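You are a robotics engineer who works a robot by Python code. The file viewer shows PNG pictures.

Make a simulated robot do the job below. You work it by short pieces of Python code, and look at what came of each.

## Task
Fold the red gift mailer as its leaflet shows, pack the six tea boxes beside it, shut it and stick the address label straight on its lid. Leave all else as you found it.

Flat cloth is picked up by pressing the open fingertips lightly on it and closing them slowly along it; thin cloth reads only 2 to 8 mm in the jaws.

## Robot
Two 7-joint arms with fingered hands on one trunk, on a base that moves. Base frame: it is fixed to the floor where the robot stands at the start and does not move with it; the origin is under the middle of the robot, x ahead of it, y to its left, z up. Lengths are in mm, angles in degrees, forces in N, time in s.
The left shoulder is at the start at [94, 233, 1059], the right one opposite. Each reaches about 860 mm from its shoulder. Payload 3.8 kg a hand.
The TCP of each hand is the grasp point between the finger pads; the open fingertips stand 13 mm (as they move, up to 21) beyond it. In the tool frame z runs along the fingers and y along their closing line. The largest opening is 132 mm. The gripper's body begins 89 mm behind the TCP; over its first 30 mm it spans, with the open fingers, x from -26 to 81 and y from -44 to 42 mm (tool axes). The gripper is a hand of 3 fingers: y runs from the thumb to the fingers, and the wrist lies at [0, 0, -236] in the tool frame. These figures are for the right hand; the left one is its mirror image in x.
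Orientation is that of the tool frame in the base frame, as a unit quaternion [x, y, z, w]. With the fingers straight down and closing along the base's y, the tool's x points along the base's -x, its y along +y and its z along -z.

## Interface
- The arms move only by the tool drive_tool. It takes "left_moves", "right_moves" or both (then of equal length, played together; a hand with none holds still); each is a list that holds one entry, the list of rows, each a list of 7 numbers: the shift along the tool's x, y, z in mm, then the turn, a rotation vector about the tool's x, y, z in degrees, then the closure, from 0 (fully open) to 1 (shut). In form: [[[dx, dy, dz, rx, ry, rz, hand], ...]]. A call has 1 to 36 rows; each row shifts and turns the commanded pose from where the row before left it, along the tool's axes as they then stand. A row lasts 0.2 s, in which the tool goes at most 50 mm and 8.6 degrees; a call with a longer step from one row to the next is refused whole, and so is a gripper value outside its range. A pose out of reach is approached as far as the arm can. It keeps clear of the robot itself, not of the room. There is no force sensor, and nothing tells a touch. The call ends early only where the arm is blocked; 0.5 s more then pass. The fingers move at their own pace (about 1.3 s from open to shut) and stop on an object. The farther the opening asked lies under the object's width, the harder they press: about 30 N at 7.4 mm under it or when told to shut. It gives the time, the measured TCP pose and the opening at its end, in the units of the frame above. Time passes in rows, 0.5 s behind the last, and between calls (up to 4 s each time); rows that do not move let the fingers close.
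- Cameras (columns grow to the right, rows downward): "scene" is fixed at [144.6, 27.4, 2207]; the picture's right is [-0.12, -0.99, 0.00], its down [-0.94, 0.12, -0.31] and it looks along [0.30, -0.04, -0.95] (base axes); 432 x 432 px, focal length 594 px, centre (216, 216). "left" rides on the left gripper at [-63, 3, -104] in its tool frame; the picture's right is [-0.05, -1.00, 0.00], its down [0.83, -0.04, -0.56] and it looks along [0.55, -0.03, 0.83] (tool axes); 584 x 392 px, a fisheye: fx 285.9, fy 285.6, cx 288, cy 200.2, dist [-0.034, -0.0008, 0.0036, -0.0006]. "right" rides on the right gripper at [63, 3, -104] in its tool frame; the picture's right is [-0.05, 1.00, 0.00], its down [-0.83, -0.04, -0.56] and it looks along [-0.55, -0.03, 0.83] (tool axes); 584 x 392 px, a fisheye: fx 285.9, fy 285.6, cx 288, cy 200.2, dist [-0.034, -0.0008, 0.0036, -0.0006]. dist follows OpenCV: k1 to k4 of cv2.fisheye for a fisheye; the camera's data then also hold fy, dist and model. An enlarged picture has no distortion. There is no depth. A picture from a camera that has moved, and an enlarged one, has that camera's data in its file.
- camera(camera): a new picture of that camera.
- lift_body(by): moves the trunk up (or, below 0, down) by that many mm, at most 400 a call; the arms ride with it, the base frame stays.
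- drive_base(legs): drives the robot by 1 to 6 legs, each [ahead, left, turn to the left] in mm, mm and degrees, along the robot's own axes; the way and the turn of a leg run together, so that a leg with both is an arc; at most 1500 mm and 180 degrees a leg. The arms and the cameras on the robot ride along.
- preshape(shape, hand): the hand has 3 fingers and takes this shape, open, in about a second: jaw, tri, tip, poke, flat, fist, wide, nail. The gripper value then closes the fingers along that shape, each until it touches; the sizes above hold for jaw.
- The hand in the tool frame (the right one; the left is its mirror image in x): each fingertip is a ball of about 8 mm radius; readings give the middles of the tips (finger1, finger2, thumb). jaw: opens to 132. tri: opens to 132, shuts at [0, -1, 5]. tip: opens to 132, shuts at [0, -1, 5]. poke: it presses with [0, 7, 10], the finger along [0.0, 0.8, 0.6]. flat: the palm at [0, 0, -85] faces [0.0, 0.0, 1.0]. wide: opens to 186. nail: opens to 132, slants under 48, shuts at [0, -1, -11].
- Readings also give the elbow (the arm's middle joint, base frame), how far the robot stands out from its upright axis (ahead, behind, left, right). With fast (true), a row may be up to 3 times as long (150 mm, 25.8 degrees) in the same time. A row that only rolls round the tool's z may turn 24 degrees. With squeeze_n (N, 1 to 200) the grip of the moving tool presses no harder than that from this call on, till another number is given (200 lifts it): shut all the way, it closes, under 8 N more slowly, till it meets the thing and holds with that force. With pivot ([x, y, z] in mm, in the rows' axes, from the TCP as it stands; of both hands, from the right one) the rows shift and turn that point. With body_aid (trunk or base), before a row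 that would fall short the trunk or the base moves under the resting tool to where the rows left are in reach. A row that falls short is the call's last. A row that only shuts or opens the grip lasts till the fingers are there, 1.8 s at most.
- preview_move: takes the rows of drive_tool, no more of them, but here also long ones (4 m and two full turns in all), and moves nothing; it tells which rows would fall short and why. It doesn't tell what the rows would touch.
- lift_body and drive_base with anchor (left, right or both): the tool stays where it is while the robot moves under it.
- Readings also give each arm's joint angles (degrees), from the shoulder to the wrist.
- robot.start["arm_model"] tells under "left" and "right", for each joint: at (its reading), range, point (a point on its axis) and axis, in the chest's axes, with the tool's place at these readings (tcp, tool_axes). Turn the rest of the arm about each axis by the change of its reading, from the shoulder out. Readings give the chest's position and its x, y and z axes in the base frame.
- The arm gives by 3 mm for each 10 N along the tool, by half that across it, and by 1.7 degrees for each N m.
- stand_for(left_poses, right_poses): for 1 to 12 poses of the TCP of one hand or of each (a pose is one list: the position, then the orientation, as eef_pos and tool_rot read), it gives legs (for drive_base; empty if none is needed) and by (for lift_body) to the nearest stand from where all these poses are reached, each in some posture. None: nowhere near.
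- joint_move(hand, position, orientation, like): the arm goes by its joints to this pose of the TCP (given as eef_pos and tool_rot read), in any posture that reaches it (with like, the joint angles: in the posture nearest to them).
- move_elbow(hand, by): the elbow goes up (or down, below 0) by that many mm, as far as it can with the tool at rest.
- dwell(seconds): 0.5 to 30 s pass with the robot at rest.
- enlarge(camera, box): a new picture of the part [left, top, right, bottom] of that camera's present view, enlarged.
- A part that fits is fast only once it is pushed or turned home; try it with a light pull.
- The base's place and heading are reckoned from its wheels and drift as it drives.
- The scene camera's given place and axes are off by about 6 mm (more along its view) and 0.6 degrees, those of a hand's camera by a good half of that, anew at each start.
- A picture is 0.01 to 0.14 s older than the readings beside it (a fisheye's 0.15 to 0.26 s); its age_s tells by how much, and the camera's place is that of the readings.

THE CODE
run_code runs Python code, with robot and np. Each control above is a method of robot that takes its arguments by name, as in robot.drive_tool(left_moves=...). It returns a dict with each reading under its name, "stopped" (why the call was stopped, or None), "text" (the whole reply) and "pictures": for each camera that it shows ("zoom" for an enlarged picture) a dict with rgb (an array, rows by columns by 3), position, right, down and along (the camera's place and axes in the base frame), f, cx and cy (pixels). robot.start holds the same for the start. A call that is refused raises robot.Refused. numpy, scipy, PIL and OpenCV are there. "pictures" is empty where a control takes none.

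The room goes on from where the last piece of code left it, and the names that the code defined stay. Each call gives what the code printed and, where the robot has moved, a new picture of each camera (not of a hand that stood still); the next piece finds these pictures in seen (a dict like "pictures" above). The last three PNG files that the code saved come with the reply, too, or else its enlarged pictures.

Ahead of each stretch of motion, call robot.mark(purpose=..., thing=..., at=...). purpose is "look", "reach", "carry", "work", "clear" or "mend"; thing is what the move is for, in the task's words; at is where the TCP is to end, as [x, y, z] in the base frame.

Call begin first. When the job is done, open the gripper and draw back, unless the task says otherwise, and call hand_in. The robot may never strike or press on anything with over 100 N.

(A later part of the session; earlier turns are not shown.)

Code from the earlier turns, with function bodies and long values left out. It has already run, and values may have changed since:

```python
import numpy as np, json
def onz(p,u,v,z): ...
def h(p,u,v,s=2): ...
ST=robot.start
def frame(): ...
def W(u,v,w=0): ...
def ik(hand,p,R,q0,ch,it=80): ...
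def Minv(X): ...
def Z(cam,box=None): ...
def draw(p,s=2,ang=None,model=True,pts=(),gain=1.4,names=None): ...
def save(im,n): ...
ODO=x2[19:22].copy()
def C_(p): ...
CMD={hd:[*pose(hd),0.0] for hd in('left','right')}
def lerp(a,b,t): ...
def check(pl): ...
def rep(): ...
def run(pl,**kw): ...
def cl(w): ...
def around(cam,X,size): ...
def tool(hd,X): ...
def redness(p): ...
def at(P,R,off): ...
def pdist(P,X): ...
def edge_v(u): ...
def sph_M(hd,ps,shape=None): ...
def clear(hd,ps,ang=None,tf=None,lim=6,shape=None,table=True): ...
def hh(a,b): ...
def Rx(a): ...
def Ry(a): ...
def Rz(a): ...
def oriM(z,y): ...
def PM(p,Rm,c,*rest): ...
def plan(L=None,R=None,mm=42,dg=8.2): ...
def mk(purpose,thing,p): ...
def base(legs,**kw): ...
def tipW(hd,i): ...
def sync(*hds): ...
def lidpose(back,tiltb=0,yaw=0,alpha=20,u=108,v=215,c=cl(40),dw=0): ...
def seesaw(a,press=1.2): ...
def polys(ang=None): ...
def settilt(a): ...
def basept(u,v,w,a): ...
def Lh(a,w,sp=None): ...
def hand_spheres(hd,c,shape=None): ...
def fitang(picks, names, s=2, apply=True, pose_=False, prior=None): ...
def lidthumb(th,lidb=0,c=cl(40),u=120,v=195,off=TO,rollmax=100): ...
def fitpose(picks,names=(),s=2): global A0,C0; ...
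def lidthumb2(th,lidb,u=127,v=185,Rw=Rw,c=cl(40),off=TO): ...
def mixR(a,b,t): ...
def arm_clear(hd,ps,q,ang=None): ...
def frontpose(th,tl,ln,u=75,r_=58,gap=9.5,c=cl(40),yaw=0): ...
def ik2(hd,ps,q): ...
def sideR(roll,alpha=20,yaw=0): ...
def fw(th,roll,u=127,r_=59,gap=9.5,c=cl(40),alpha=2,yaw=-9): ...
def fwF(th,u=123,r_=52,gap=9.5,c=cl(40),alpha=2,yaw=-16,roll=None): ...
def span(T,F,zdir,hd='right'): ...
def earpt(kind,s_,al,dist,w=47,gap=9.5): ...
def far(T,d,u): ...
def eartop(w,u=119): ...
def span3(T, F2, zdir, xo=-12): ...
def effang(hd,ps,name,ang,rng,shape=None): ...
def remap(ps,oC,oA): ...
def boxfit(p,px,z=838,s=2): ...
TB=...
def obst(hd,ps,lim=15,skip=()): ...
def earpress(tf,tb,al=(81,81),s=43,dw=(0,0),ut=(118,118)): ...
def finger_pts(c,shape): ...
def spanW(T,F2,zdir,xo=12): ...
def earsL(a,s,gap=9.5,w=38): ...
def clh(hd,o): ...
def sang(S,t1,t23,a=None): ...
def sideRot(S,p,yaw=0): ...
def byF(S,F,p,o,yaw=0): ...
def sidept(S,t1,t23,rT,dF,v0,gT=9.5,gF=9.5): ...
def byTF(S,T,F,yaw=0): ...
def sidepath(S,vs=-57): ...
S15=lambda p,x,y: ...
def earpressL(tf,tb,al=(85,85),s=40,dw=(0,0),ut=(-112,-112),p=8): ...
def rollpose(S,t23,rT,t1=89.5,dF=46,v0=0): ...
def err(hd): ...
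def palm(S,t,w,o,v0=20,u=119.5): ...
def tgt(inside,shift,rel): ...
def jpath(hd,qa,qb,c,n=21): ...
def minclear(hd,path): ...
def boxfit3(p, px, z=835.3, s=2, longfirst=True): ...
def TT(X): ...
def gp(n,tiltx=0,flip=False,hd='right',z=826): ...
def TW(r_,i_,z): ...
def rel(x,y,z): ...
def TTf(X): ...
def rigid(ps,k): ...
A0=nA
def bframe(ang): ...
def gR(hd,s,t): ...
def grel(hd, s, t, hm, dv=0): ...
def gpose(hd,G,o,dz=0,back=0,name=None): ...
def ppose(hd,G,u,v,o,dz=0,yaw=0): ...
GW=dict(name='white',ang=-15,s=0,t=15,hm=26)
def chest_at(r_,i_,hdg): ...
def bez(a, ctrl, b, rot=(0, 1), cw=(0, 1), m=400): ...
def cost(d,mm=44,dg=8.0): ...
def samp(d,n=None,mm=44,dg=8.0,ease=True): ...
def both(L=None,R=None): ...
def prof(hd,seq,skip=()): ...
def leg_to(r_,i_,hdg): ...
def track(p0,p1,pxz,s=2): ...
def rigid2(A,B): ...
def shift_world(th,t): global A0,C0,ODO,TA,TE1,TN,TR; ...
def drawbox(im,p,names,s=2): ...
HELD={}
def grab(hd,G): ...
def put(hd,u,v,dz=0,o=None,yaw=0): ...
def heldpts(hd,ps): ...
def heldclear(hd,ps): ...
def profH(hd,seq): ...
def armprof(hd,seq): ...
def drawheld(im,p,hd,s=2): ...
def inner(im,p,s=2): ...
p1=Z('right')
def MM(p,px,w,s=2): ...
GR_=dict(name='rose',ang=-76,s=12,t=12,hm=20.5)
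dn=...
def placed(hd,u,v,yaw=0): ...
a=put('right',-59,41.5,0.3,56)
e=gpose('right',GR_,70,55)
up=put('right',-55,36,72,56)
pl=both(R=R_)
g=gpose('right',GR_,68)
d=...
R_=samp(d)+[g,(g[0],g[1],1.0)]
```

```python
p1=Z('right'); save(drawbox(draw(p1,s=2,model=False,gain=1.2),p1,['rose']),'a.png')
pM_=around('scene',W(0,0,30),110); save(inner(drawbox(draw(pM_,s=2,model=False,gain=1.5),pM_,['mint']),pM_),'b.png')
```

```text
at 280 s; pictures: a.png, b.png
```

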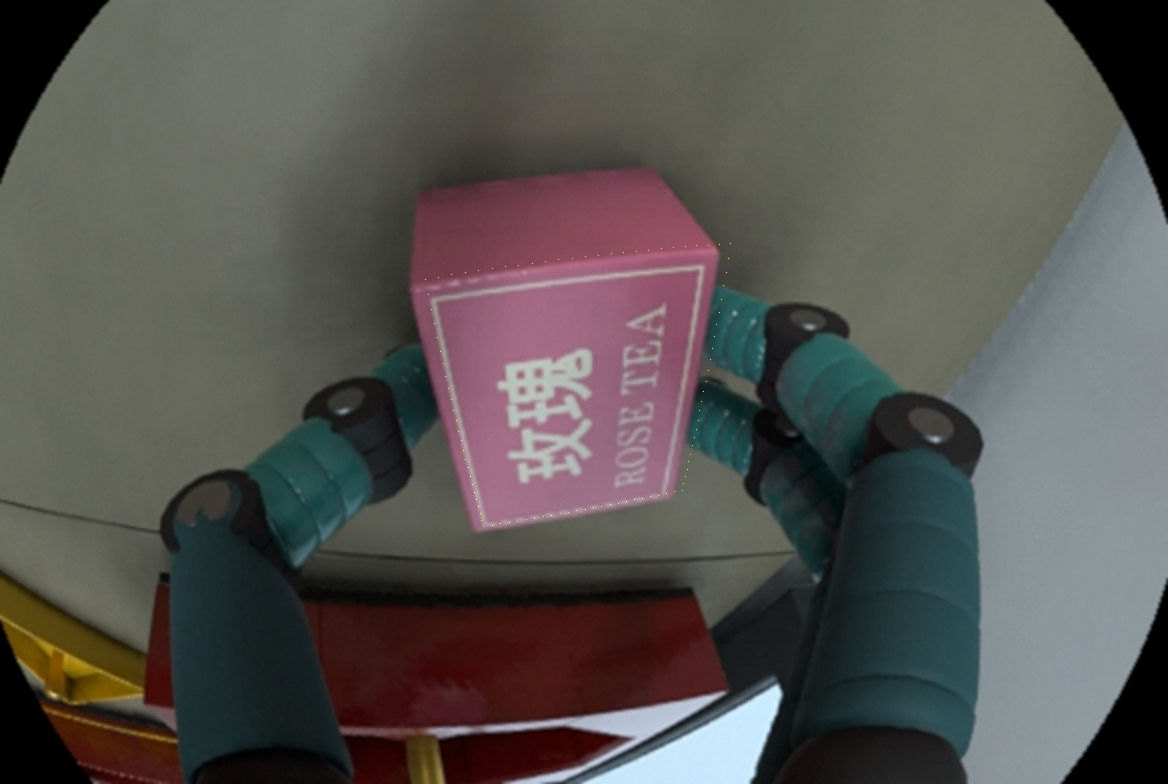

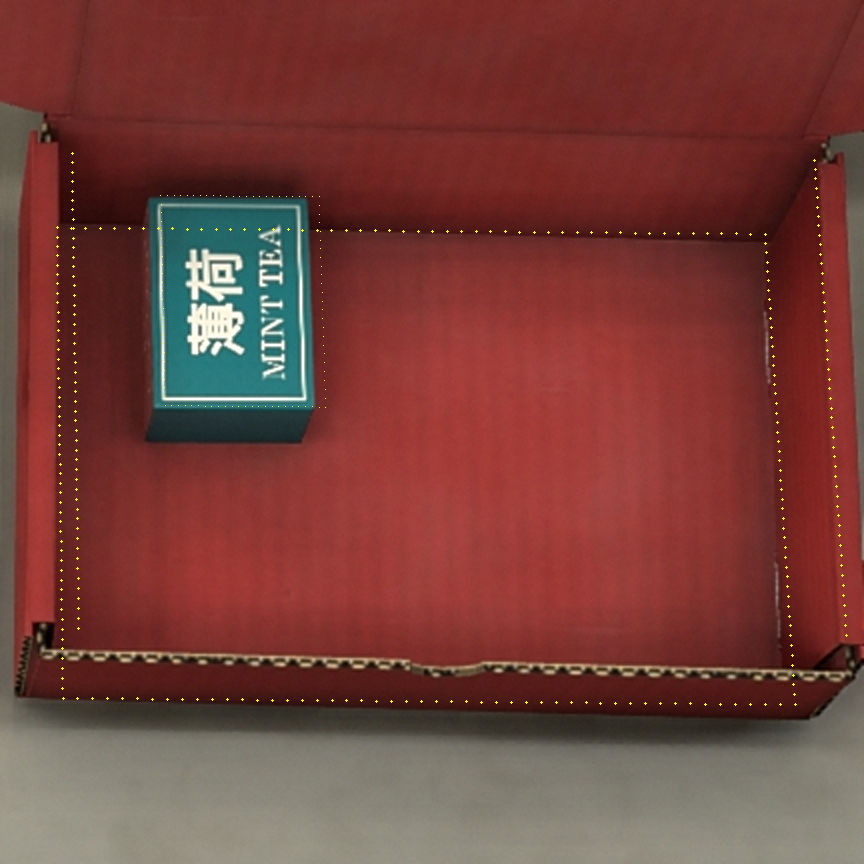

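```python
du=frame()[:2,0]*3.5; ODO=ODO+[du[0],du[1],0]; A0-=0.8
TB['rose'].update(boxfit(p1,[(411,290),(719,249),(673,496),(477,531)],835.3)); print(TB['rose'])
sync('right','left'); grab('right',GR_)
def bytip(hd,which,X,R,o):
    t=np.array([0,-(o/2+8),3.6]) if which=='th' else np.array([0,o/2+7.5,5.])
    return (np.array(X)-R@t,R,clh(hd,o))
a=CMD['right']; hi=put('right',14,35,60)
d=bez(a,[a[0]+[0,0,130],W(330,60,135),W(270,-70,150),W(14,20,165)],hi,rot=(0.15,0.75))+bez(hi,[],put('right',13.5,36,8),m=60)
R_=samp(d)+[put('right',13,40,2),put('right',13,41.5,0.3)]
print(profH('right',R_))
rel_=put('right',13,41.5,0.3,56)
Rn=frame()@gR('right',22,12)
n1=bytip('right','th',W(48,42,26.5),Rn,56); n2=bytip('right','th',W(10.5,42,26.5),Rn,56)
N_=[rel_,rel_]+samp(bez(rel_,[],n1,m=40),n=2,ease=False)+samp(bez(n1,[],n2,m=40),n=4)
TB['rose'].update(c=W(13,41.5,38.3),ang=A0)
for s in N_: print(clear('right',s,lim=6),obst('right',s,6))
gw=gpose('left',GW,70); print(prof('left',[gw]))
L=samp(bez(CMD['left'],[],gw),n=5)
pl={'right':R_+N_}; pl['left']=[tuple(CMD['left'])]*(len(R_)-5)+L+[gw,gw]+[(gw[0],gw[1],1.0)]*(len(N_)-2); check(pl)
```

```text
{'c': array([ 776.2, -593. ,  835.3]), 'ang': np.float64(-75.8), 'L': np.float64(70.5), 'Wd': np.float64(50.0)}
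in box frame [ 0.4 -0.9 26.9] planned [ 0.9 -0.9 24.8]
[(60, 60), (60, 60), (60, 60), (59, 60), (60, 60), (58, 60), (42, 60), (34, 52), (41, 32), (58, 40), (59, 40), (42, 34), (44, 36), (40, 20), (18, 12), (6, 9), (4, 4), (4, 2)]
{} {'mint/f1l0': np.float64(1.0), 'rose/thtip': np.float64(2.7)}
{} {'mint/f1l0': np.float64(1.0), 'rose/thtip': np.float64(2.7)}
{} {'mint/f1tip': np.float64(5.0), 'rose/f1tip': np.float64(1.5)}
{} {'rose/thtip': np.float64(2.7)}
{} {'mint/f1tip': np.float64(5.7), 'rose/thtip': np.float64(-3.5)}
{} {'mint/f1tip': np.float64(2.7), 'rose/thl0': np.float64(-8.5)}
{} {'mint/f1tip': np.float64(2.7), 'rose/thl0': np.float64(-8.5)}
{} {'mint/f1tip': np.float64(2.7), 'rose/thl0': np.float64(-8.5)}
[10]
right 26 rows; ik err 0.0 margin 2 q [113.  59. -76. 124.  75. -68.  18.] elbow [360.  47. 280.]
left 26 rows; ik err 0.0 margin 26 q [ 99.  94. -71. 118.  90. -68. -63.] elbow [-477. -336.  301.]
every row is in reach
left fingertips at the last pose, as now bent (base frame): [[577.0, 55.0, 823.0], [600.0, 50.0, 828.0], [616.0, 149.0, 827.0]]
right fingertips at the last pose, as now bent (base frame): [[598.0, -185.0, 846.0], [621.0, -189.0, 851.0], [606.0, -246.0, 826.0]]
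at 280 s; pictures: scene
```

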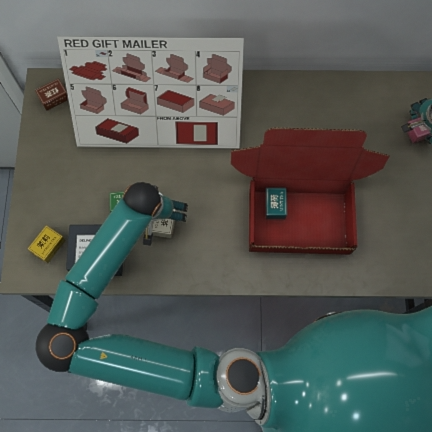

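```python
hi=put('right',15,35,60)
d=bez(a,[a[0]+[0,0,130],W(330,60,135),W(270,-70,150),W(15,20,165)],hi,rot=(0.15,0.75))+bez(hi,[],put('right',15,36,8),m=60)
R_=samp(d)
pl={'right':R_}; pl['left']=[tuple(CMD['left'])]*(len(R_)-5)+L
mk('carry','rose tea box',put('right',14,41)[0])
r=run(pl,squeeze_n=12)
assert not r['stopped'] and np.linalg.norm(err('right'))<5
sync('left','right')
rel_=put('right',14.5,41,0.3,56)
n1=bytip('right','th',W(49.5,41.5,28),Rn,56); n2=bytip('right','th',W(10.5,41.5,28),Rn,56)
N_=[put('right',14.5,40,2),put('right',14.5,41,0.3),rel_,rel_,rel_]+samp(bez(rel_,[],n1,m=40),n=2,ease=False)+samp(bez(n1,[],n2,m=40),n=4)
pl={'right':N_,'left':[gw,gw]+[(gw[0],gw[1],1.0)]*(len(N_)-2)}
r=run(pl,squeeze_n=12)
```

```text
t 283.4
left M [-336.4  -13.    30.9] err [-1.4 -1.1  0.6] rot [ 0.1  0.  -0.2] w 68.2 q [106.  94. -79. 118.  91. -65. -64.]
   tips [[-296.5, -29.1, 23.5], [-292.9, -5.9, 29.1], [-379.2, -6.6, 27.3]] tool [[-12.1, 41.8, 4.4], [12.0, 42.2, 5.1], [-0.5, -43.2, 3.6]]
right M [14.8 35.1 35.8] err [-0.6  0.  -2.1] rot [-0.  -0.1 -0. ] w 47.0 q [ 137.   58. -104.  125.   84.  -59.   22.]
   tips [[-16.7, 23.9, 34.2], [-17.0, 46.5, 40.2], [45.1, 37.6, 25.6]] tool [[11.5, 30.9, 5.6], [-11.9, 31.6, 4.6], [-0.4, -31.8, 4.1]]
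t 287.3
left M [-335.3  -11.2   29.3] err [-0.3  0.7 -1. ] rot [-0.   0.1  0.3] w 45.3 q [106.  94. -79. 118.  90. -65. -63.]
   tips [[-306.7, -25.6, 21.5], [-302.2, -2.6, 28.1], [-365.9, -5.8, 26.3]] tool [[-12.3, 30.2, 4.8], [12.0, 31.7, 4.4], [0.6, -31.1, 3.3]]
right M [-21.8  38.8  44.6] err [-0.3  0.8  0.1] rot [ 0.2 -0.1  0.1] w 55.5 q [ 134.   60. -101.  124.   79.  -51.   23.]
   tips [[-55.7, 24.8, 50.4], [-56.1, 48.6, 55.6], [10.6, 42.8, 27.7]] tool [[12.3, 34.7, 4.7], [-12.0, 35.0, 4.7], [-0.3, -36.5, 4.0]]
at 287 s; pictures: scene, right, left
```

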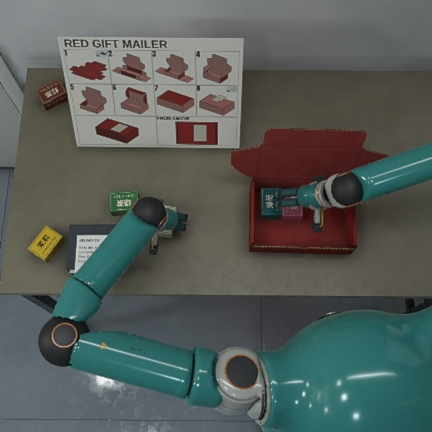

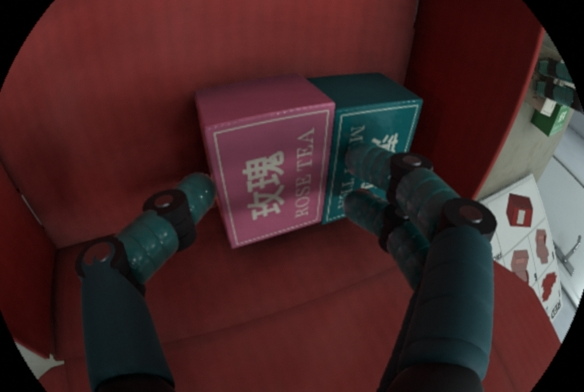

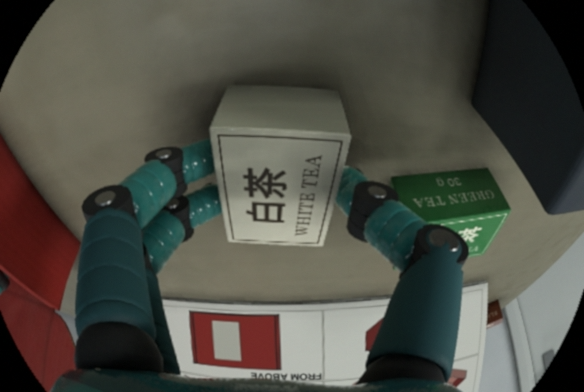

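```python
TB['rose'].update(c=W(-22,41,38.3),ang=A0); TB['mint'].update(c=W(-72,41.5,38.3),ang=A0)
p1=Z('right'); save(inner(drawbox(draw(p1,s=2,model=False,gain=1.5),p1,['rose','mint']),p1),'a.png')
p2=Z('left'); save(drawbox(draw(p2,s=2,model=False,gain=1.1),p2,['white','green']),'b.png')
```

```text
at 287 s; pictures: a.png, b.png
```

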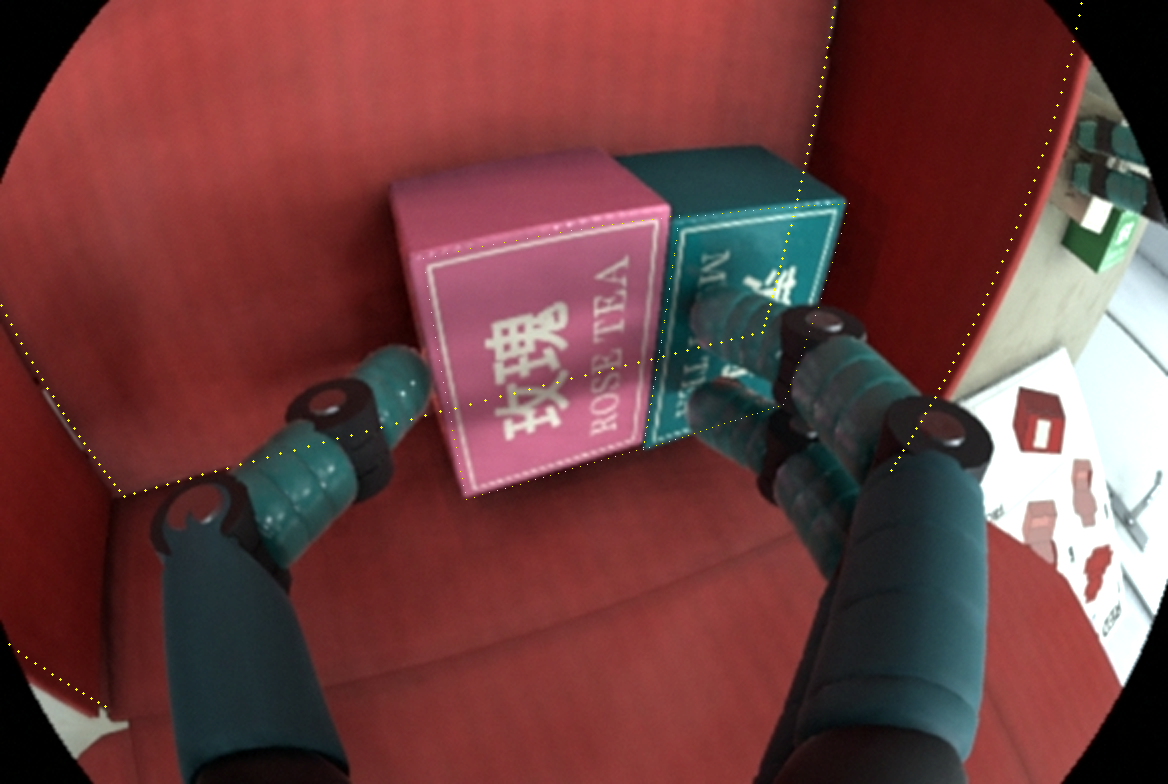

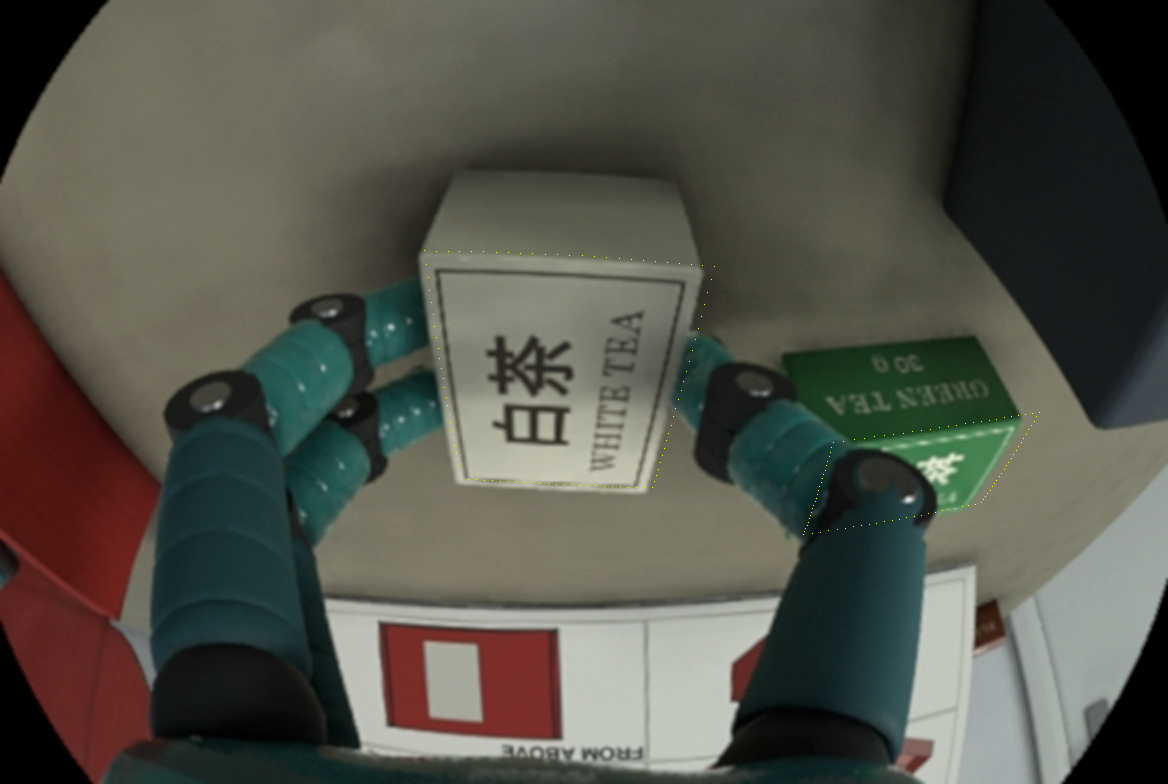

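```python
TB['white'].update(boxfit(p2,[(419,254),(703,269),(648,493),(457,485)],835.3)); print(TB['white'])
sync('left','right'); grab('left',GW)
def brel(ah,rt,z):
    b=np.array(ST['robot x, y, heading']); return Rz(b[2])@np.array([ah,-rt,0.])+[b[0],b[1],z]
def flapR_(S,beta):  # orientation in mailer axes for an upright flat flap
    sg=1 if S=='R' else -1; b=np.radians(beta); return oriM([-sg*np.sin(b),0,-np.cos(b)],[0,1,0])
a=CMD['right']; b_=np.array(ST['robot x, y, heading'])
park=(brel(310,340,1000),bframe(b_[2])@flapR_('R',30),cl(40))
up=(a[0]+frame()@[6,-3,45],a[1],a[2])
R_=samp(bez(a,[],up,m=40)+bez(up,[up[0]+frame()@[8,-4,70],W(150,-30,190)],park,rot=(0.3,1),cw=(0.3,0.8)))
a=CMD['left']; hi=put('left',46,33,70)
L=samp(bez(a,[a[0]+[0,0,150],W(-150,-10,165),W(40,25,170)],hi,rot=(0.1,0.7)))
L=[tuple(a)]*1+L
pl=both(L,R_); check(pl); print(prof('right',R_)); print(profH('left',L))
print([round(np.linalg.norm(l[0]-r_[0])) for l,r_ in zip(pl['left'],pl['right'])])
```

```text
{'c': array([604.3,  97.1, 835.3]), 'ang': np.float64(-15.4), 'L': np.float64(72.4), 'Wd': np.float64(50.0)}
in box frame [-1.6 -2.5 29.3] planned [-0.  -1.2 30.3]
left 16 rows; ik err 0.0 margin 22 q [134.  35. -81. 105.  91. -82.  -6.] elbow [-246.  -97.  354.]
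right 16 rows; ik err 0.0 margin 7 q [123. 131. -76. 124. 141. -88.  25.] elbow [ 601. -241.  338.]
every row is in reach
left fingertips at the last pose, as now bent (base frame): [[574.0, -311.0, 896.0], [597.0, -315.0, 902.0], [594.0, -252.0, 900.0]]
right fingertips at the last pose, as now bent (base frame): [[521.0, -537.0, 1001.0], [524.0, -558.0, 989.0], [451.0, -558.0, 996.0]]
[6, 40, 52, 60, 60, 60, 60, 60, 60, 60, 60, 60, 60, 60, 60, 60]
[(23, 45), (31, 46), (60, 60), (60, 60), (60, 60), (60, 60), (60, 53), (60, 52), (60, 47), (60, 41), (53, 33), (43, 24), (34, 19)]
[322, 330, 339, 342, 331, 312, 293, 275, 257, 241, 229, 226, 249, 272, 295, 306]
at 287 s; pictures: scene
```

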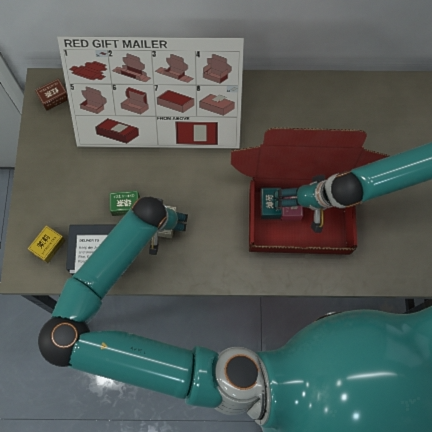

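```python
a=CMD['right']
park=(brel(385,335,990),bframe(b_[2])@flapR_('R',15),cl(40))
R_=samp(bez(a,[],up,m=40)+bez(up,[up[0]+frame()@[8,-4,70],W(150,-30,190)],park,rot=(0.3,1),cw=(0.3,0.8)))
L=[L[0]]+L
pl=both(L,R_); check(pl); print(prof('right',R_)); print([round(np.linalg.norm(l[0]-r_[0])) for l,r_ in zip(pl['left'],pl['right'])])
mk('carry','white tea box',put('left',52,41)[0])
r=run(pl,squeeze_n=12)
```

```text
left 15 rows; ik err 0.0 margin 22 q [134.  35. -81. 105.  91. -82.  -6.] elbow [-246.  -97.  354.]
right 15 rows; ik err 0.0 margin 9 q [113. 113. -63. 118. 126. -92.  37.] elbow [ 572. -143.  350.]
every row is in reach
left fingertips at the last pose, as now bent (base frame): [[574.0, -311.0, 896.0], [597.0, -315.0, 902.0], [594.0, -252.0, 900.0]]
right fingertips at the last pose, as now bent (base frame): [[595.0, -522.0, 988.0], [598.0, -545.0, 982.0], [525.0, -544.0, 986.0]]
[7, 40, 53, 60, 60, 60, 60, 57, 50, 43, 46, 57, 60, 60, 60]
[322, 337, 364, 381, 372, 356, 338, 319, 301, 283, 265, 250, 243, 262, 273]
t 290.8
left M [ 46.   30.9 103.6] err [1.6 0.4 1.3] rot [-0.2 -0.1 -0.3] w 45.3 q [132.  35. -79. 105.  90. -84.  -6.]
   tips [[76.1, 20.0, 95.9], [77.8, 43.4, 102.4], [14.9, 32.5, 100.5]] tool [[-12.3, 30.2, 4.8], [12.0, 31.7, 4.4], [0.6, -31.1, 3.3]]
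right M [304.1  40.1 189.7] err [ 1.5 -1.  -0.3] rot [-0.   0.1  0. ] w 39.7 q [145. 113. -94. 118. 124. -93.  38.]
   tips [[283.5, 63.5, 187.4], [305.7, 70.0, 181.6], [310.8, 12.0, 185.9]] tool [[12.3, 28.2, 5.7], [-11.6, 28.3, 5.3], [0.3, -28.8, 4.0]]
at 291 s; pictures: scene, right, left
```

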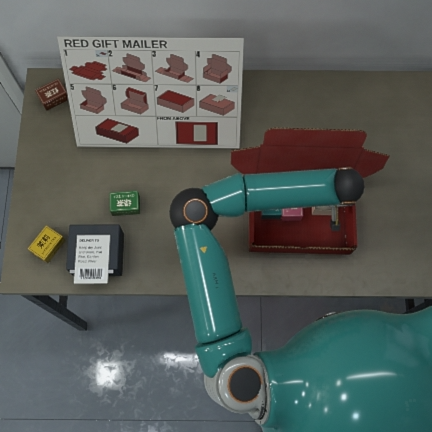

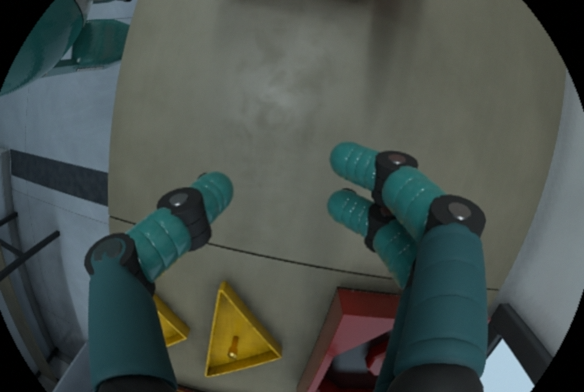

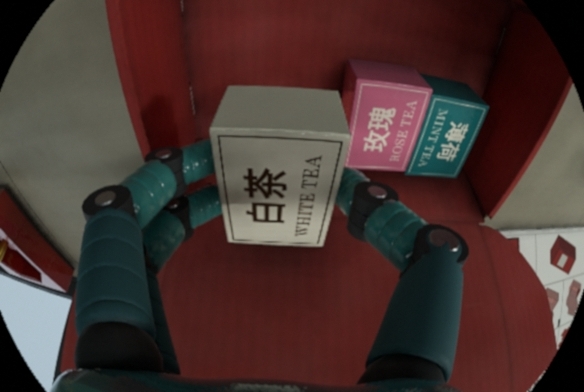

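```python
p1=Z('left'); save(inner(drawbox(drawheld(draw(p1,s=2,model=False,gain=1.5),p1,'left'),p1,['rose','mint']),p1),'a.png')
```

```text
at 291 s; pictures: a.png
```

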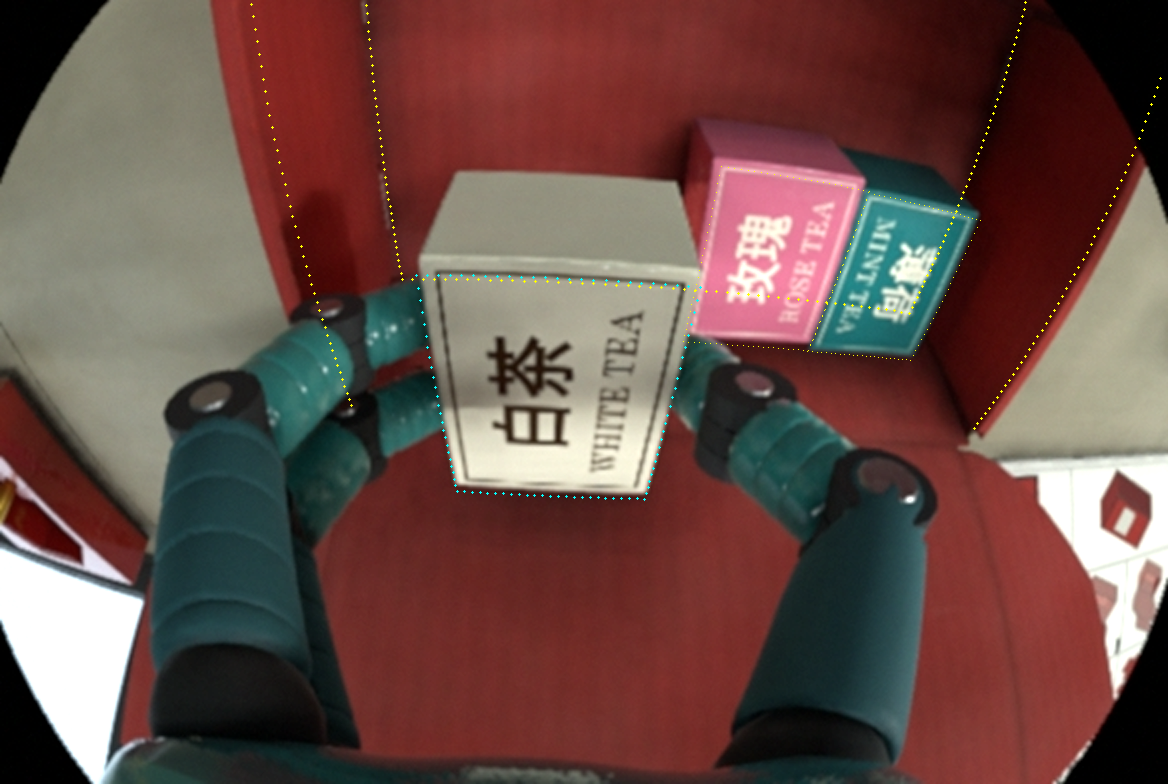

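```python
HELD['left']['p'][1]=-0.7
sync('left')
dn=plan(L=[put('left',52.5,35,42),put('left',53,36,10),put('left',53,41,0.3)+(None,2),put('left',53,41,0.3,54)])['left']
print(profH('left',dn))
r=run({'left':dn},squeeze_n=12); placed('left',53,41)
```

```text
[(15, 14), (6, 9), (3, 6), (1, 3), (1, 3)]
t 292.6
left M [50.2 38.4 31.5] err [-1.2 -1.9 -1.1] rot [ 0.2 -0.1  0.2] w 52.3 q [127.  31. -85. 104.  82. -79.  -4.]
   tips [[84.0, 29.3, 23.7], [83.7, 51.3, 28.8], [14.3, 39.2, 27.2]] tool [[-10.8, 33.8, 5.2], [11.8, 33.5, 6.0], [-0.3, -35.9, 4.3]]
right M [304.1  40.2 189.7] err [ 1.4 -0.9 -0.3] rot [0.  0.3 0.1] w 39.7 q [145. 113. -94. 118. 124. -93.  37.]
   tips [[283.4, 63.5, 187.5], [305.6, 70.1, 181.6], [310.8, 12.1, 185.9]] tool [[12.3, 28.2, 5.7], [-11.6, 28.3, 5.3], [0.3, -28.8, 4.0]]
at 293 s; pictures: scene, left
```

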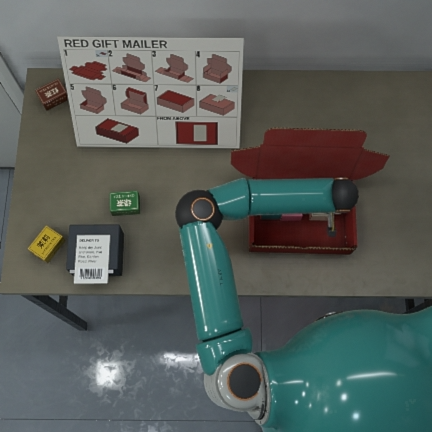

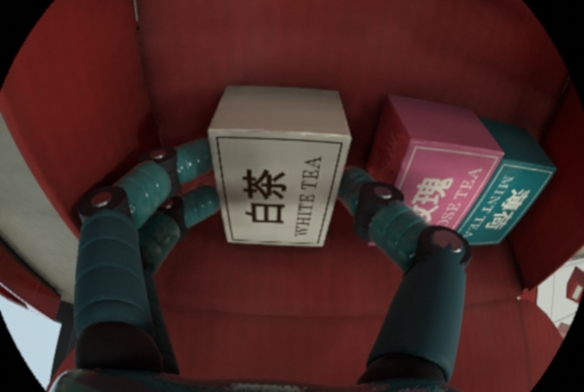

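```python
GK=dict(name='black',ang=-65.6,s=12,t=15,hm=21)
GG=dict(name='green',ang=87.5,s=12,t=12,hm=21.5)
GY=dict(name='yellow',ang=-40.5,s=-6,t=12,hm=25,dv=-4)
print(clear('left',ppose('left',GK,-56,-31,54),lim=8),clear('left',ppose('left',GG,16,-31,54),lim=8),clear('left',ppose('left',GY,54,-31,54),lim=8))
for st in [(-260,-238,-15),(-290,-240,-15)]:
    ch=chest_at(*st)
    for hd,ps in(('left',gpose('left',GK,70)),('left',gpose('left',GK,70,55)),('left',gpose('left',GG,70)),('left',gpose('left',GY,70)),('left',ppose('left',GK,-56,-31,52)),('left',ppose('left',GG,16,-31,52)),('left',ppose('left',GY,54,-31,52)),('left',ppose('left',GY,54,-31,52,90))):
        q_,e,m,pts=ik(hd,ps[0],ps[1],ST[hd+'_joint angles'],ch); print(st,hd,q_.round(),round(e,1),round(m),round(np.linalg.norm(pts[5]-pts[1])),'elbow',TT(pts[3]),pts[3][2].round(),'wrist',TT(pts[5]))
def furn(hd,ps):
    S,N=hand_spheres(hd,ps[2]); X=ps[0]+S[:,:3]@ps[1].T; T=np.array([np.append(TTf(x),x[2]) for x in X])
    dd=np.linalg.norm(np.maximum(abs(T-[-487,96,838])-[61,56,39],0),axis=1)-S[:,3]
    P=np.array([[-566,383,800],[-137,383,800],[-137,548,1050],[-566,548,1050]],float); dl=pdist(P,T)-S[:,3]-2
    return dict(disp=(round(dd.min()),N[dd.argmin()]),leaf=(round(dl.min()),N[dl.argmin()]))
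for G in(GK,GG,GY): print(G['name'],[furn('left',gpose('left',G,68,dz)) for dz in(0,25,55)])
```

```text
{'base/f1tip': 2.4, 'base/f1l0': 6.8, 'stripL/thl1': 6.1, 'innerL/thl1': 6.0, 'table/f1tip': 4.9} {'base/f1tip': 3.4, 'base/f1l0': 7.8, 'table/f1tip': 5.9} {'stripR/f1l1': 7.7, 'innerR/f1l1': 7.7, 'innerR/f2l1': 7.7}
(-260, -238, -15) left [ 102.   86.  -82.   55.  109.  -63. -141.] 0.0 31 577 elbow [-673.  157.] 1082.0 wrist [-664.  454.]
(-260, -238, -15) left [ 108.   87.  -81.   54.  107.  -71. -141.] 0.0 31 580 elbow [-671.  155.] 1101.0 wrist [-664.  454.]
(-260, -238, -15) left [119.  84. -93. 118. 107. -90.  78.] 0.0 25 372 elbow [-652.  165.] 1124.0 wrist [-385.  278.]
(-260, -238, -15) left [-39.  64.  69. 138.  97. -83. -92.] 0.0 6 279 elbow [-796. -182.] 1034.0 wrist [-664.   85.]
(-260, -238, -15) left [135.  15. -92.  86.  97. -90.  23.] 0.0 25 495 elbow [-277.  171.] 1129.0 wrist [ 1. 93.]
(-260, -238, -15) left [135.   1. -91.  60.  99. -92.  11.] 0.0 23 566 elbow [-221.  126.] 1105.0 wrist [ 73. 104.]
(-260, -238, -15) left [130.   9. -83.  74.  86. -81.  18.] 0.0 32 530 elbow [-255.  161.] 1093.0 wrist [ 36. 100.]
(-260, -238, -15) left [138.  11. -78.  72.  94. -87.  14.] 0.0 28 538 elbow [-258.  151.] 1145.0 wrist [ 36. 100.]
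(-290, -240, -15) left [ 103.   85.  -83.   59.  107.  -63. -136.] 0.0 36 569 elbow [-698.  159.] 1084.0 wrist [-664.  454.]
(-290, -240, -15) left [ 109.   86.  -82.   58.  105.  -70. -136.] 0.0 36 572 elbow [-697.  157.] 1102.0 wrist [-664.  454.]
(-290, -240, -15) left [120.  79. -93. 116. 108. -89.  81.] 0.0 26 381 elbow [-658.  180.] 1122.0 wrist [-385.  278.]
(-290, -240, -15) left [-29.  65.  64. 142.  95. -88. -84.] 0.0 2 260 elbow [-827. -159.] 1005.0 wrist [-664.   85.]
(-290, -240, -15) left [136.  10. -92.  77.  97. -91.  19.] 0.0 24 524 elbow [-283.  153.] 1121.0 wrist [ 1. 93.]
(-290, -240, -15) left [135.  -6. -90.  45.  98. -94.   4.] 0.0 17 595 elbow [-223.   92.] 1089.0 wrist [ 73. 104.]
(-290, -240, -15) left [131.   3. -82.  63.  86. -81.  13.] 0.0 26 559 elbow [-259.  137.] 1087.0 wrist [ 36. 100.]
(-290, -240, -15) left [139.   5. -78.  60.  93. -87.   9.] 0.0 28 566 elbow [-261.  127.] 1138.0 wrist [ 36. 100.]
black [{'disp': (308, 'wrist'), 'leaf': (28, 'block')}, {'disp': (313, 'f1l1'), 'leaf': (28, 'block')}, {'disp': (315, 'f1l1'), 'leaf': (31, 'f2l1')}]
green [{'disp': (19, 'thl1'), 'leaf': (98, 'f1l1')}, {'disp': (20, 'thl1'), 'leaf': (108, 'f1l0')}, {'disp': (23, 'thtip'), 'leaf': (124, 'f1l0')}]
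yellow [{'disp': (17, 'f2l0'), 'leaf': (251, 'thtip')}, {'disp': (17, 'f2l0'), 'leaf': (254, 'thtip')}, {'disp': (20, 'f2tip'), 'leaf': (261, 'thtip')}]
at 293 s; pictures: none, as the robot has not moved
```

```python
sync('left'); a=CMD['left']
gk=gpose('left',GK,70,55)
b_=np.array(ST['robot x, y, heading'])
pre=(brel(460,-220,985),Rz(30)@lerp((gk[0],a[1],0),gk,0.6)[1],clh('left',70))
up=(a[0]+frame()@[-1,-4,45],a[1],a[2])
L=samp(bez(a,[],up,m=40)+bez(up,[up[0]+frame()@[-2,-6,80],W(-30,-20,180)],pre,rot=(0.25,1),cw=(0.3,0.8)))
pl=both(L); check(pl); print(prof('left',L),armprof('left',L))
mk('reach','black tea box',gpose('left',GK,70)[0])
r=run(pl)
assert not r['stopped']
lg=leg_to(-262,-240,-15); print(lg)
r=base([lg]); print(TTf(np.array(ST['robot x, y, heading']))); rep()
```

```text
left 11 rows; ik err 0.0 margin 17 q [132.  88. -75. 127. 100. -90. -40.] elbow [-451. -302.  368.]
every row is in reach
left fingertips at the last pose, as now bent (base frame): [[546.0, -11.0, 975.0], [569.0, -16.0, 982.0], [570.0, 54.0, 988.0]]
[1, 24, 49, 60, 60, 60, 60, 60, 60, 60, 60] [85, 93, 113, 135, 152, 166, 177, 190, 204, 221, 231]
t 295.3
left M [-251.2  -39.7  187.5] err [0.3 0.5 2.5] rot [-0.1  0.2 -0. ] w 68.7 q [127.  87. -69. 127.  99. -92. -40.]
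   tips [[-210.8, -51.5, 174.5], [-209.0, -28.7, 180.5], [-295.5, -36.5, 189.8]] tool [[-11.8, 42.2, 4.7], [11.9, 42.2, 5.4], [0.3, -44.3, 3.5]]
right M [304.2  40.2 189.7] err [ 1.5 -0.9 -0.3] rot [0.  0.3 0.1] w 39.7 q [144. 113. -95. 118. 124. -92.  37.]
   tips [[283.5, 63.6, 187.5], [305.7, 70.1, 181.6], [310.9, 12.2, 185.9]] tool [[12.3, 28.2, 5.7], [-11.6, 28.3, 5.3], [0.3, -28.8, 4.0]]
[-1.5, 355.9, -30.2]
base [183.2  90.  -22.9] t 299.1
[-264.08549372 -235.95622014]
left M [-365.4   73.9  186.8] err [-3.2 -2.2  1.8] rot [-0.1  0.4  0.5] w 68.7 q [127.  87. -69. 127.  99. -92. -40.]
   tips [[-336.5, 43.3, 173.7], [-323.5, 62.2, 179.7], [-402.0, 99.0, 189.1]] tool [[-11.8, 42.2, 4.7], [11.9, 42.2, 5.4], [0.3, -44.3, 3.5]]
right M [ 152.4 -136.4  187.8] err [-2.9  1.3 -2.2] rot [0.1 0.3 0.4] w 39.7 q [144. 113. -95. 118. 124. -92.  37.]
   tips [[146.4, -105.8, 185.6], [168.9, -111.4, 179.6], [144.0, -164.0, 184.0]] tool [[12.3, 28.2, 5.7], [-11.6, 28.3, 5.3], [0.3, -28.8, 4.0]]
at 299 s; pictures: scene, right, left
```

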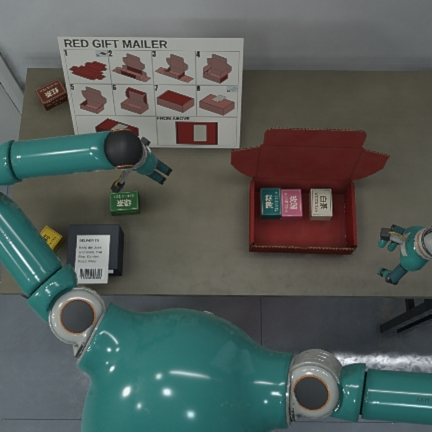

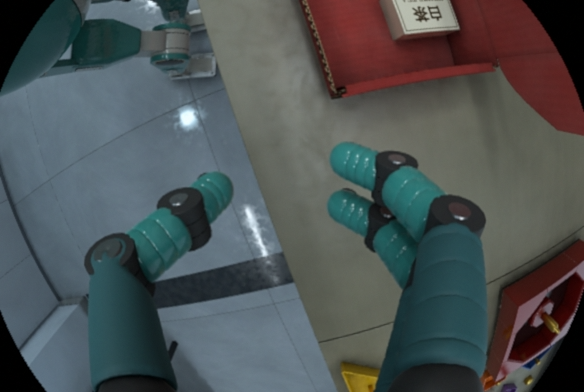

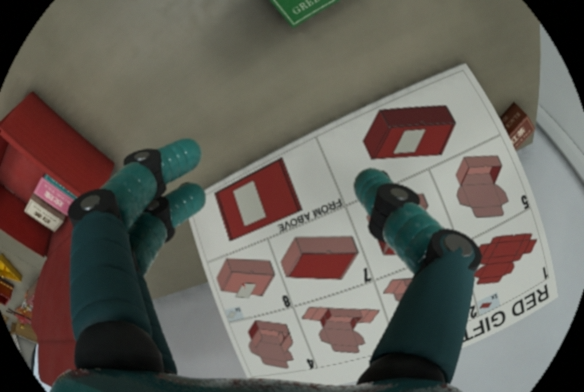

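```python
p1=Z('left'); q=C_(p1)
save(drawbox(draw(p1,s=2,model=False,gain=1.0,pts=[TW(-566,385,803),TW(-139,383,803),TW(-566,548,1050)]),p1,['green','black']),'a.png')
print(TTf(onz(*h(q,931,129),803)).round(1))
sync('left','right'); a=CMD['left']; gk=gpose('left',GK,72,55)
L=samp(bez(a,[TW(-560,290,975),TW(-675,380,950),gk[0]+[0,0,40]],gk,rot=(0,0.6)))
pl=both(L); check(pl); print([furn('left',s)['leaf'][0] for s in L],prof('left',L))
```

```text
[-556.8  390.2]
left 12 rows; ik err 0.0 margin 16 q [ 100.   87.  -70.   55.  102.  -73. -139.] elbow [-685.  -39.  291.]
every row is in reach
left fingertips at the last pose, as now bent (base frame): [[948.0, 356.0, 864.0], [958.0, 334.0, 870.0], [1028.0, 384.0, 885.0]]
[168, 158, 146, 130, 111, 90, 77, 71, 43, 30, 29, 30] [60, 60, 60, 60, 60, 60, 60, 60, 60, 60, 42, 23]
at 299 s; pictures: scene, a.png
```

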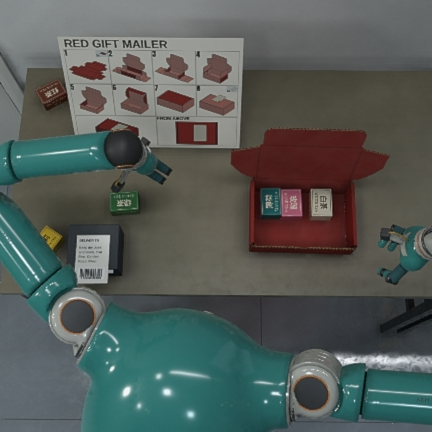

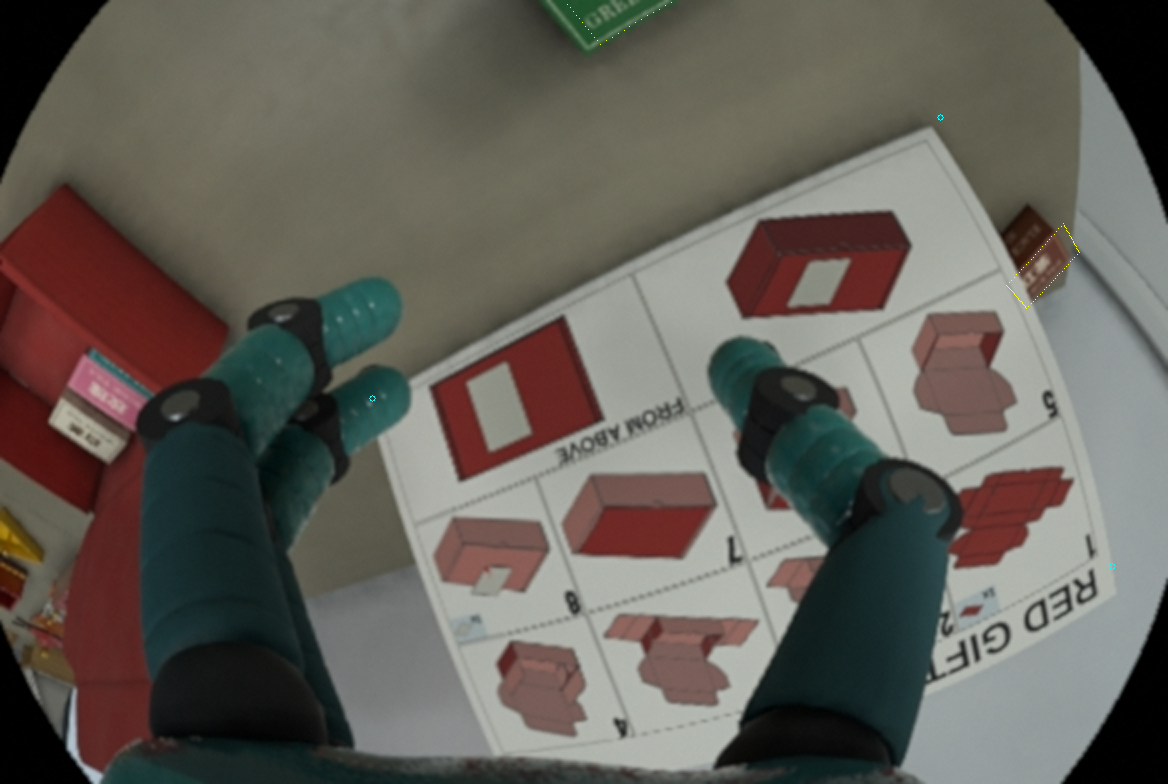

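```python
r=run(pl)
```

```text
t 302.0
left M [-652.3  333.3   80.7] err [0.1 0.4 0.4] rot [-0.2 -0.3 -0. ] w 70.9 q [ 105.   86.  -79.   54.  106.  -70. -140.]
   tips [[-636.3, 293.7, 63.7], [-616.6, 305.6, 70.6], [-676.9, 369.9, 86.2]] tool [[-11.9, 44.1, 5.6], [12.2, 44.4, 4.8], [0.3, -44.3, 3.5]]
right M [ 152.8 -137.3  190.5] err [ 0.4 -0.8  2.7] rot [0. 0. 0.] w 39.7 q [144. 113. -96. 119. 123. -92.  37.]
   tips [[146.8, -106.6, 188.3], [169.3, -112.3, 182.3], [144.4, -164.8, 186.7]] tool [[12.3, 28.2, 5.7], [-11.6, 28.3, 5.3], [0.3, -28.8, 4.0]]
at 302 s; pictures: scene, left
```

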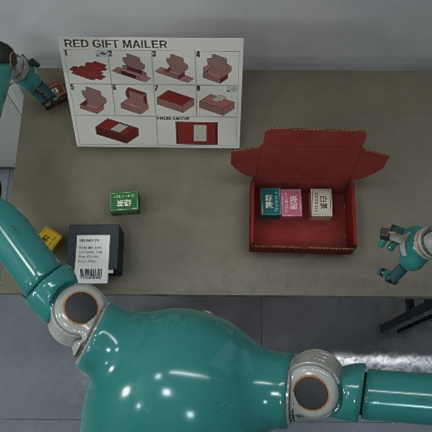

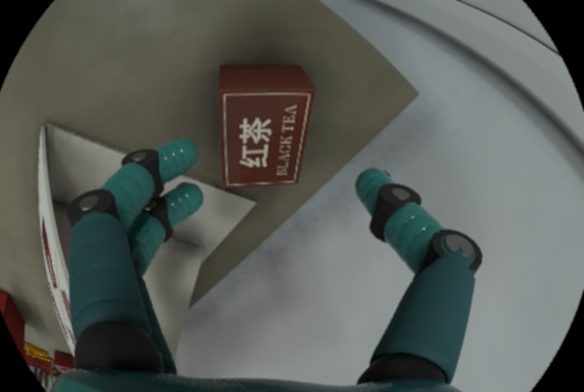

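```python
p1=Z('left'); save(drawbox(draw(p1,s=2,model=False,gain=1.4,pts=[TW(-566,385,803),TW(-566,548,1050)]),p1,['black']),'a.png')
```

```text
at 302 s; pictures: a.png
```

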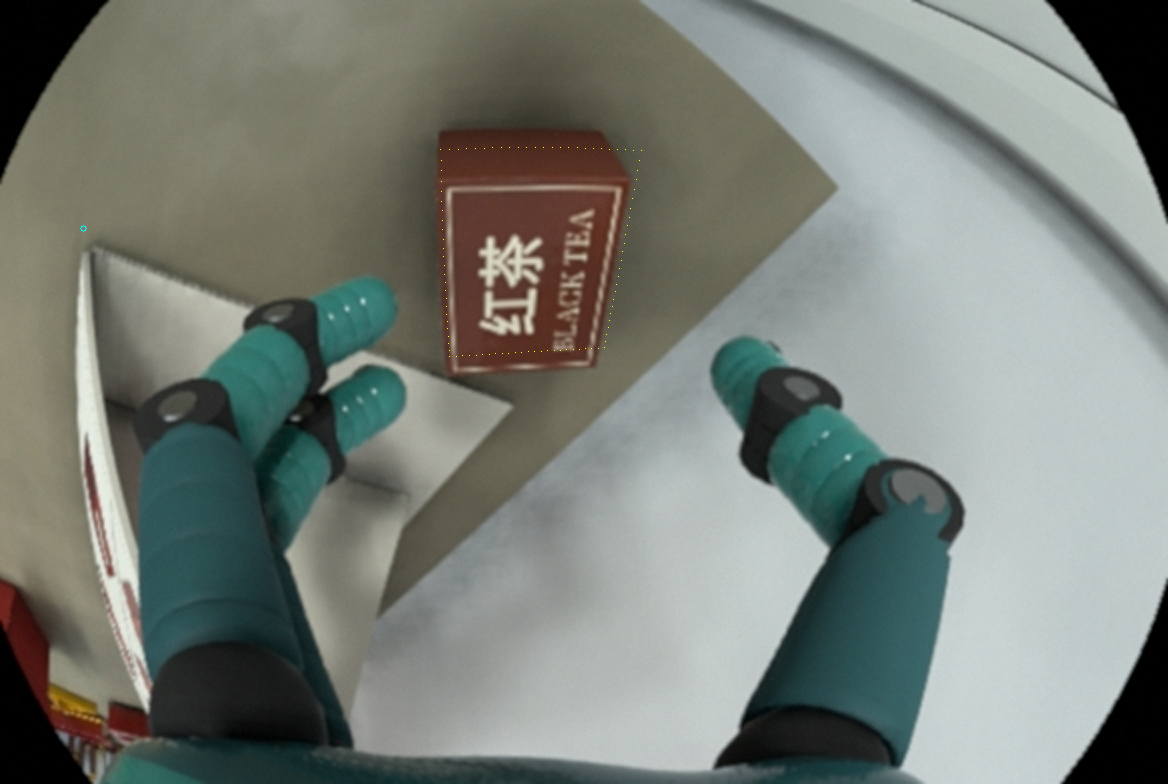

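```python
f=boxfit(p1,[(439,180),(630,181),(596,367),(448,375)],835.3); print(f,TB['black']); q=C_(p1)
print([TTf(onz(*h(q,*px),803)).round() for px in[(95,247),(514,406)]],TTf(onz(*h(q,838,187),800)).round())
shift_world(0,(f['c']-TB['black']['c'])[:2]); TB['black'].update(f)
sync('left'); g=gpose('left',GK,66)
pl=plan(L=[gpose('left',GK,66,22),g+(None,2),(g[0],g[1],1.0)])
print(prof('left',pl['left'][:-1]),[furn('left',s)['leaf'] for s in pl['left'][:-1]])
r=run(pl,squeeze_n=12)
```

```text
{'c': array([991.8, 355.3, 835.3]), 'ang': np.float64(-66.2), 'L': np.float64(69.8), 'Wd': np.float64(49.3)} {'c': array([989.13771535, 363.79148935, 835.3       ]), 'ang': np.float64(-65.78), 'L': np.float64(69.8), 'Wd': np.float64(48.9)}
[array([-560.,  391.]), array([-555.,  581.])] [-713.  624.]
[7, 7, 7] [(28, 'block'), (28, 'block'), (28, 'block')]
t 304.7
left M [-652.5  333.1   23.5] err [-0.1  0.2 -1.8] rot [ 0.3 -0.  -0. ] w 47.1 q [  98.   85.  -79.   55.  107.  -63. -140.]
   tips [[-643.6, 304.0, 9.7], [-625.3, 316.5, 16.1], [-669.6, 360.3, 26.1]] tool [[-11.2, 31.1, 4.7], [11.9, 30.1, 4.6], [0.5, -32.0, 4.4]]
right M [ 144.9 -141.1  190.5] err [ 0.5 -0.8  2.7] rot [0. 0. 0.] w 39.7 q [144. 113. -96. 119. 123. -92.  37.]
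   tips [[138.9, -110.5, 188.3], [161.4, -116.1, 182.3], [136.5, -168.7, 186.7]] tool [[12.3, 28.2, 5.7], [-11.6, 28.3, 5.3], [0.3, -28.8, 4.0]]
at 305 s; pictures: scene, left
```

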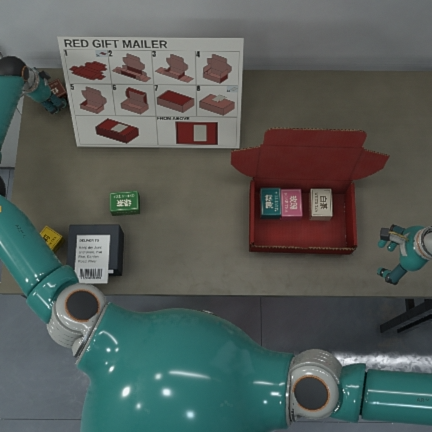

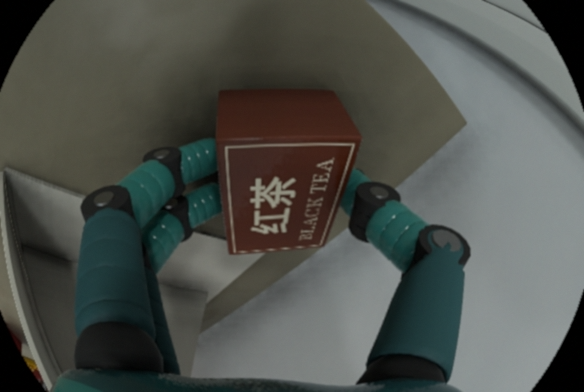

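```python
p1=Z('left'); save(drawbox(draw(p1,s=2,model=False,gain=1.6),p1,['black']),'a.png')
```

```text
at 305 s; pictures: a.png
```

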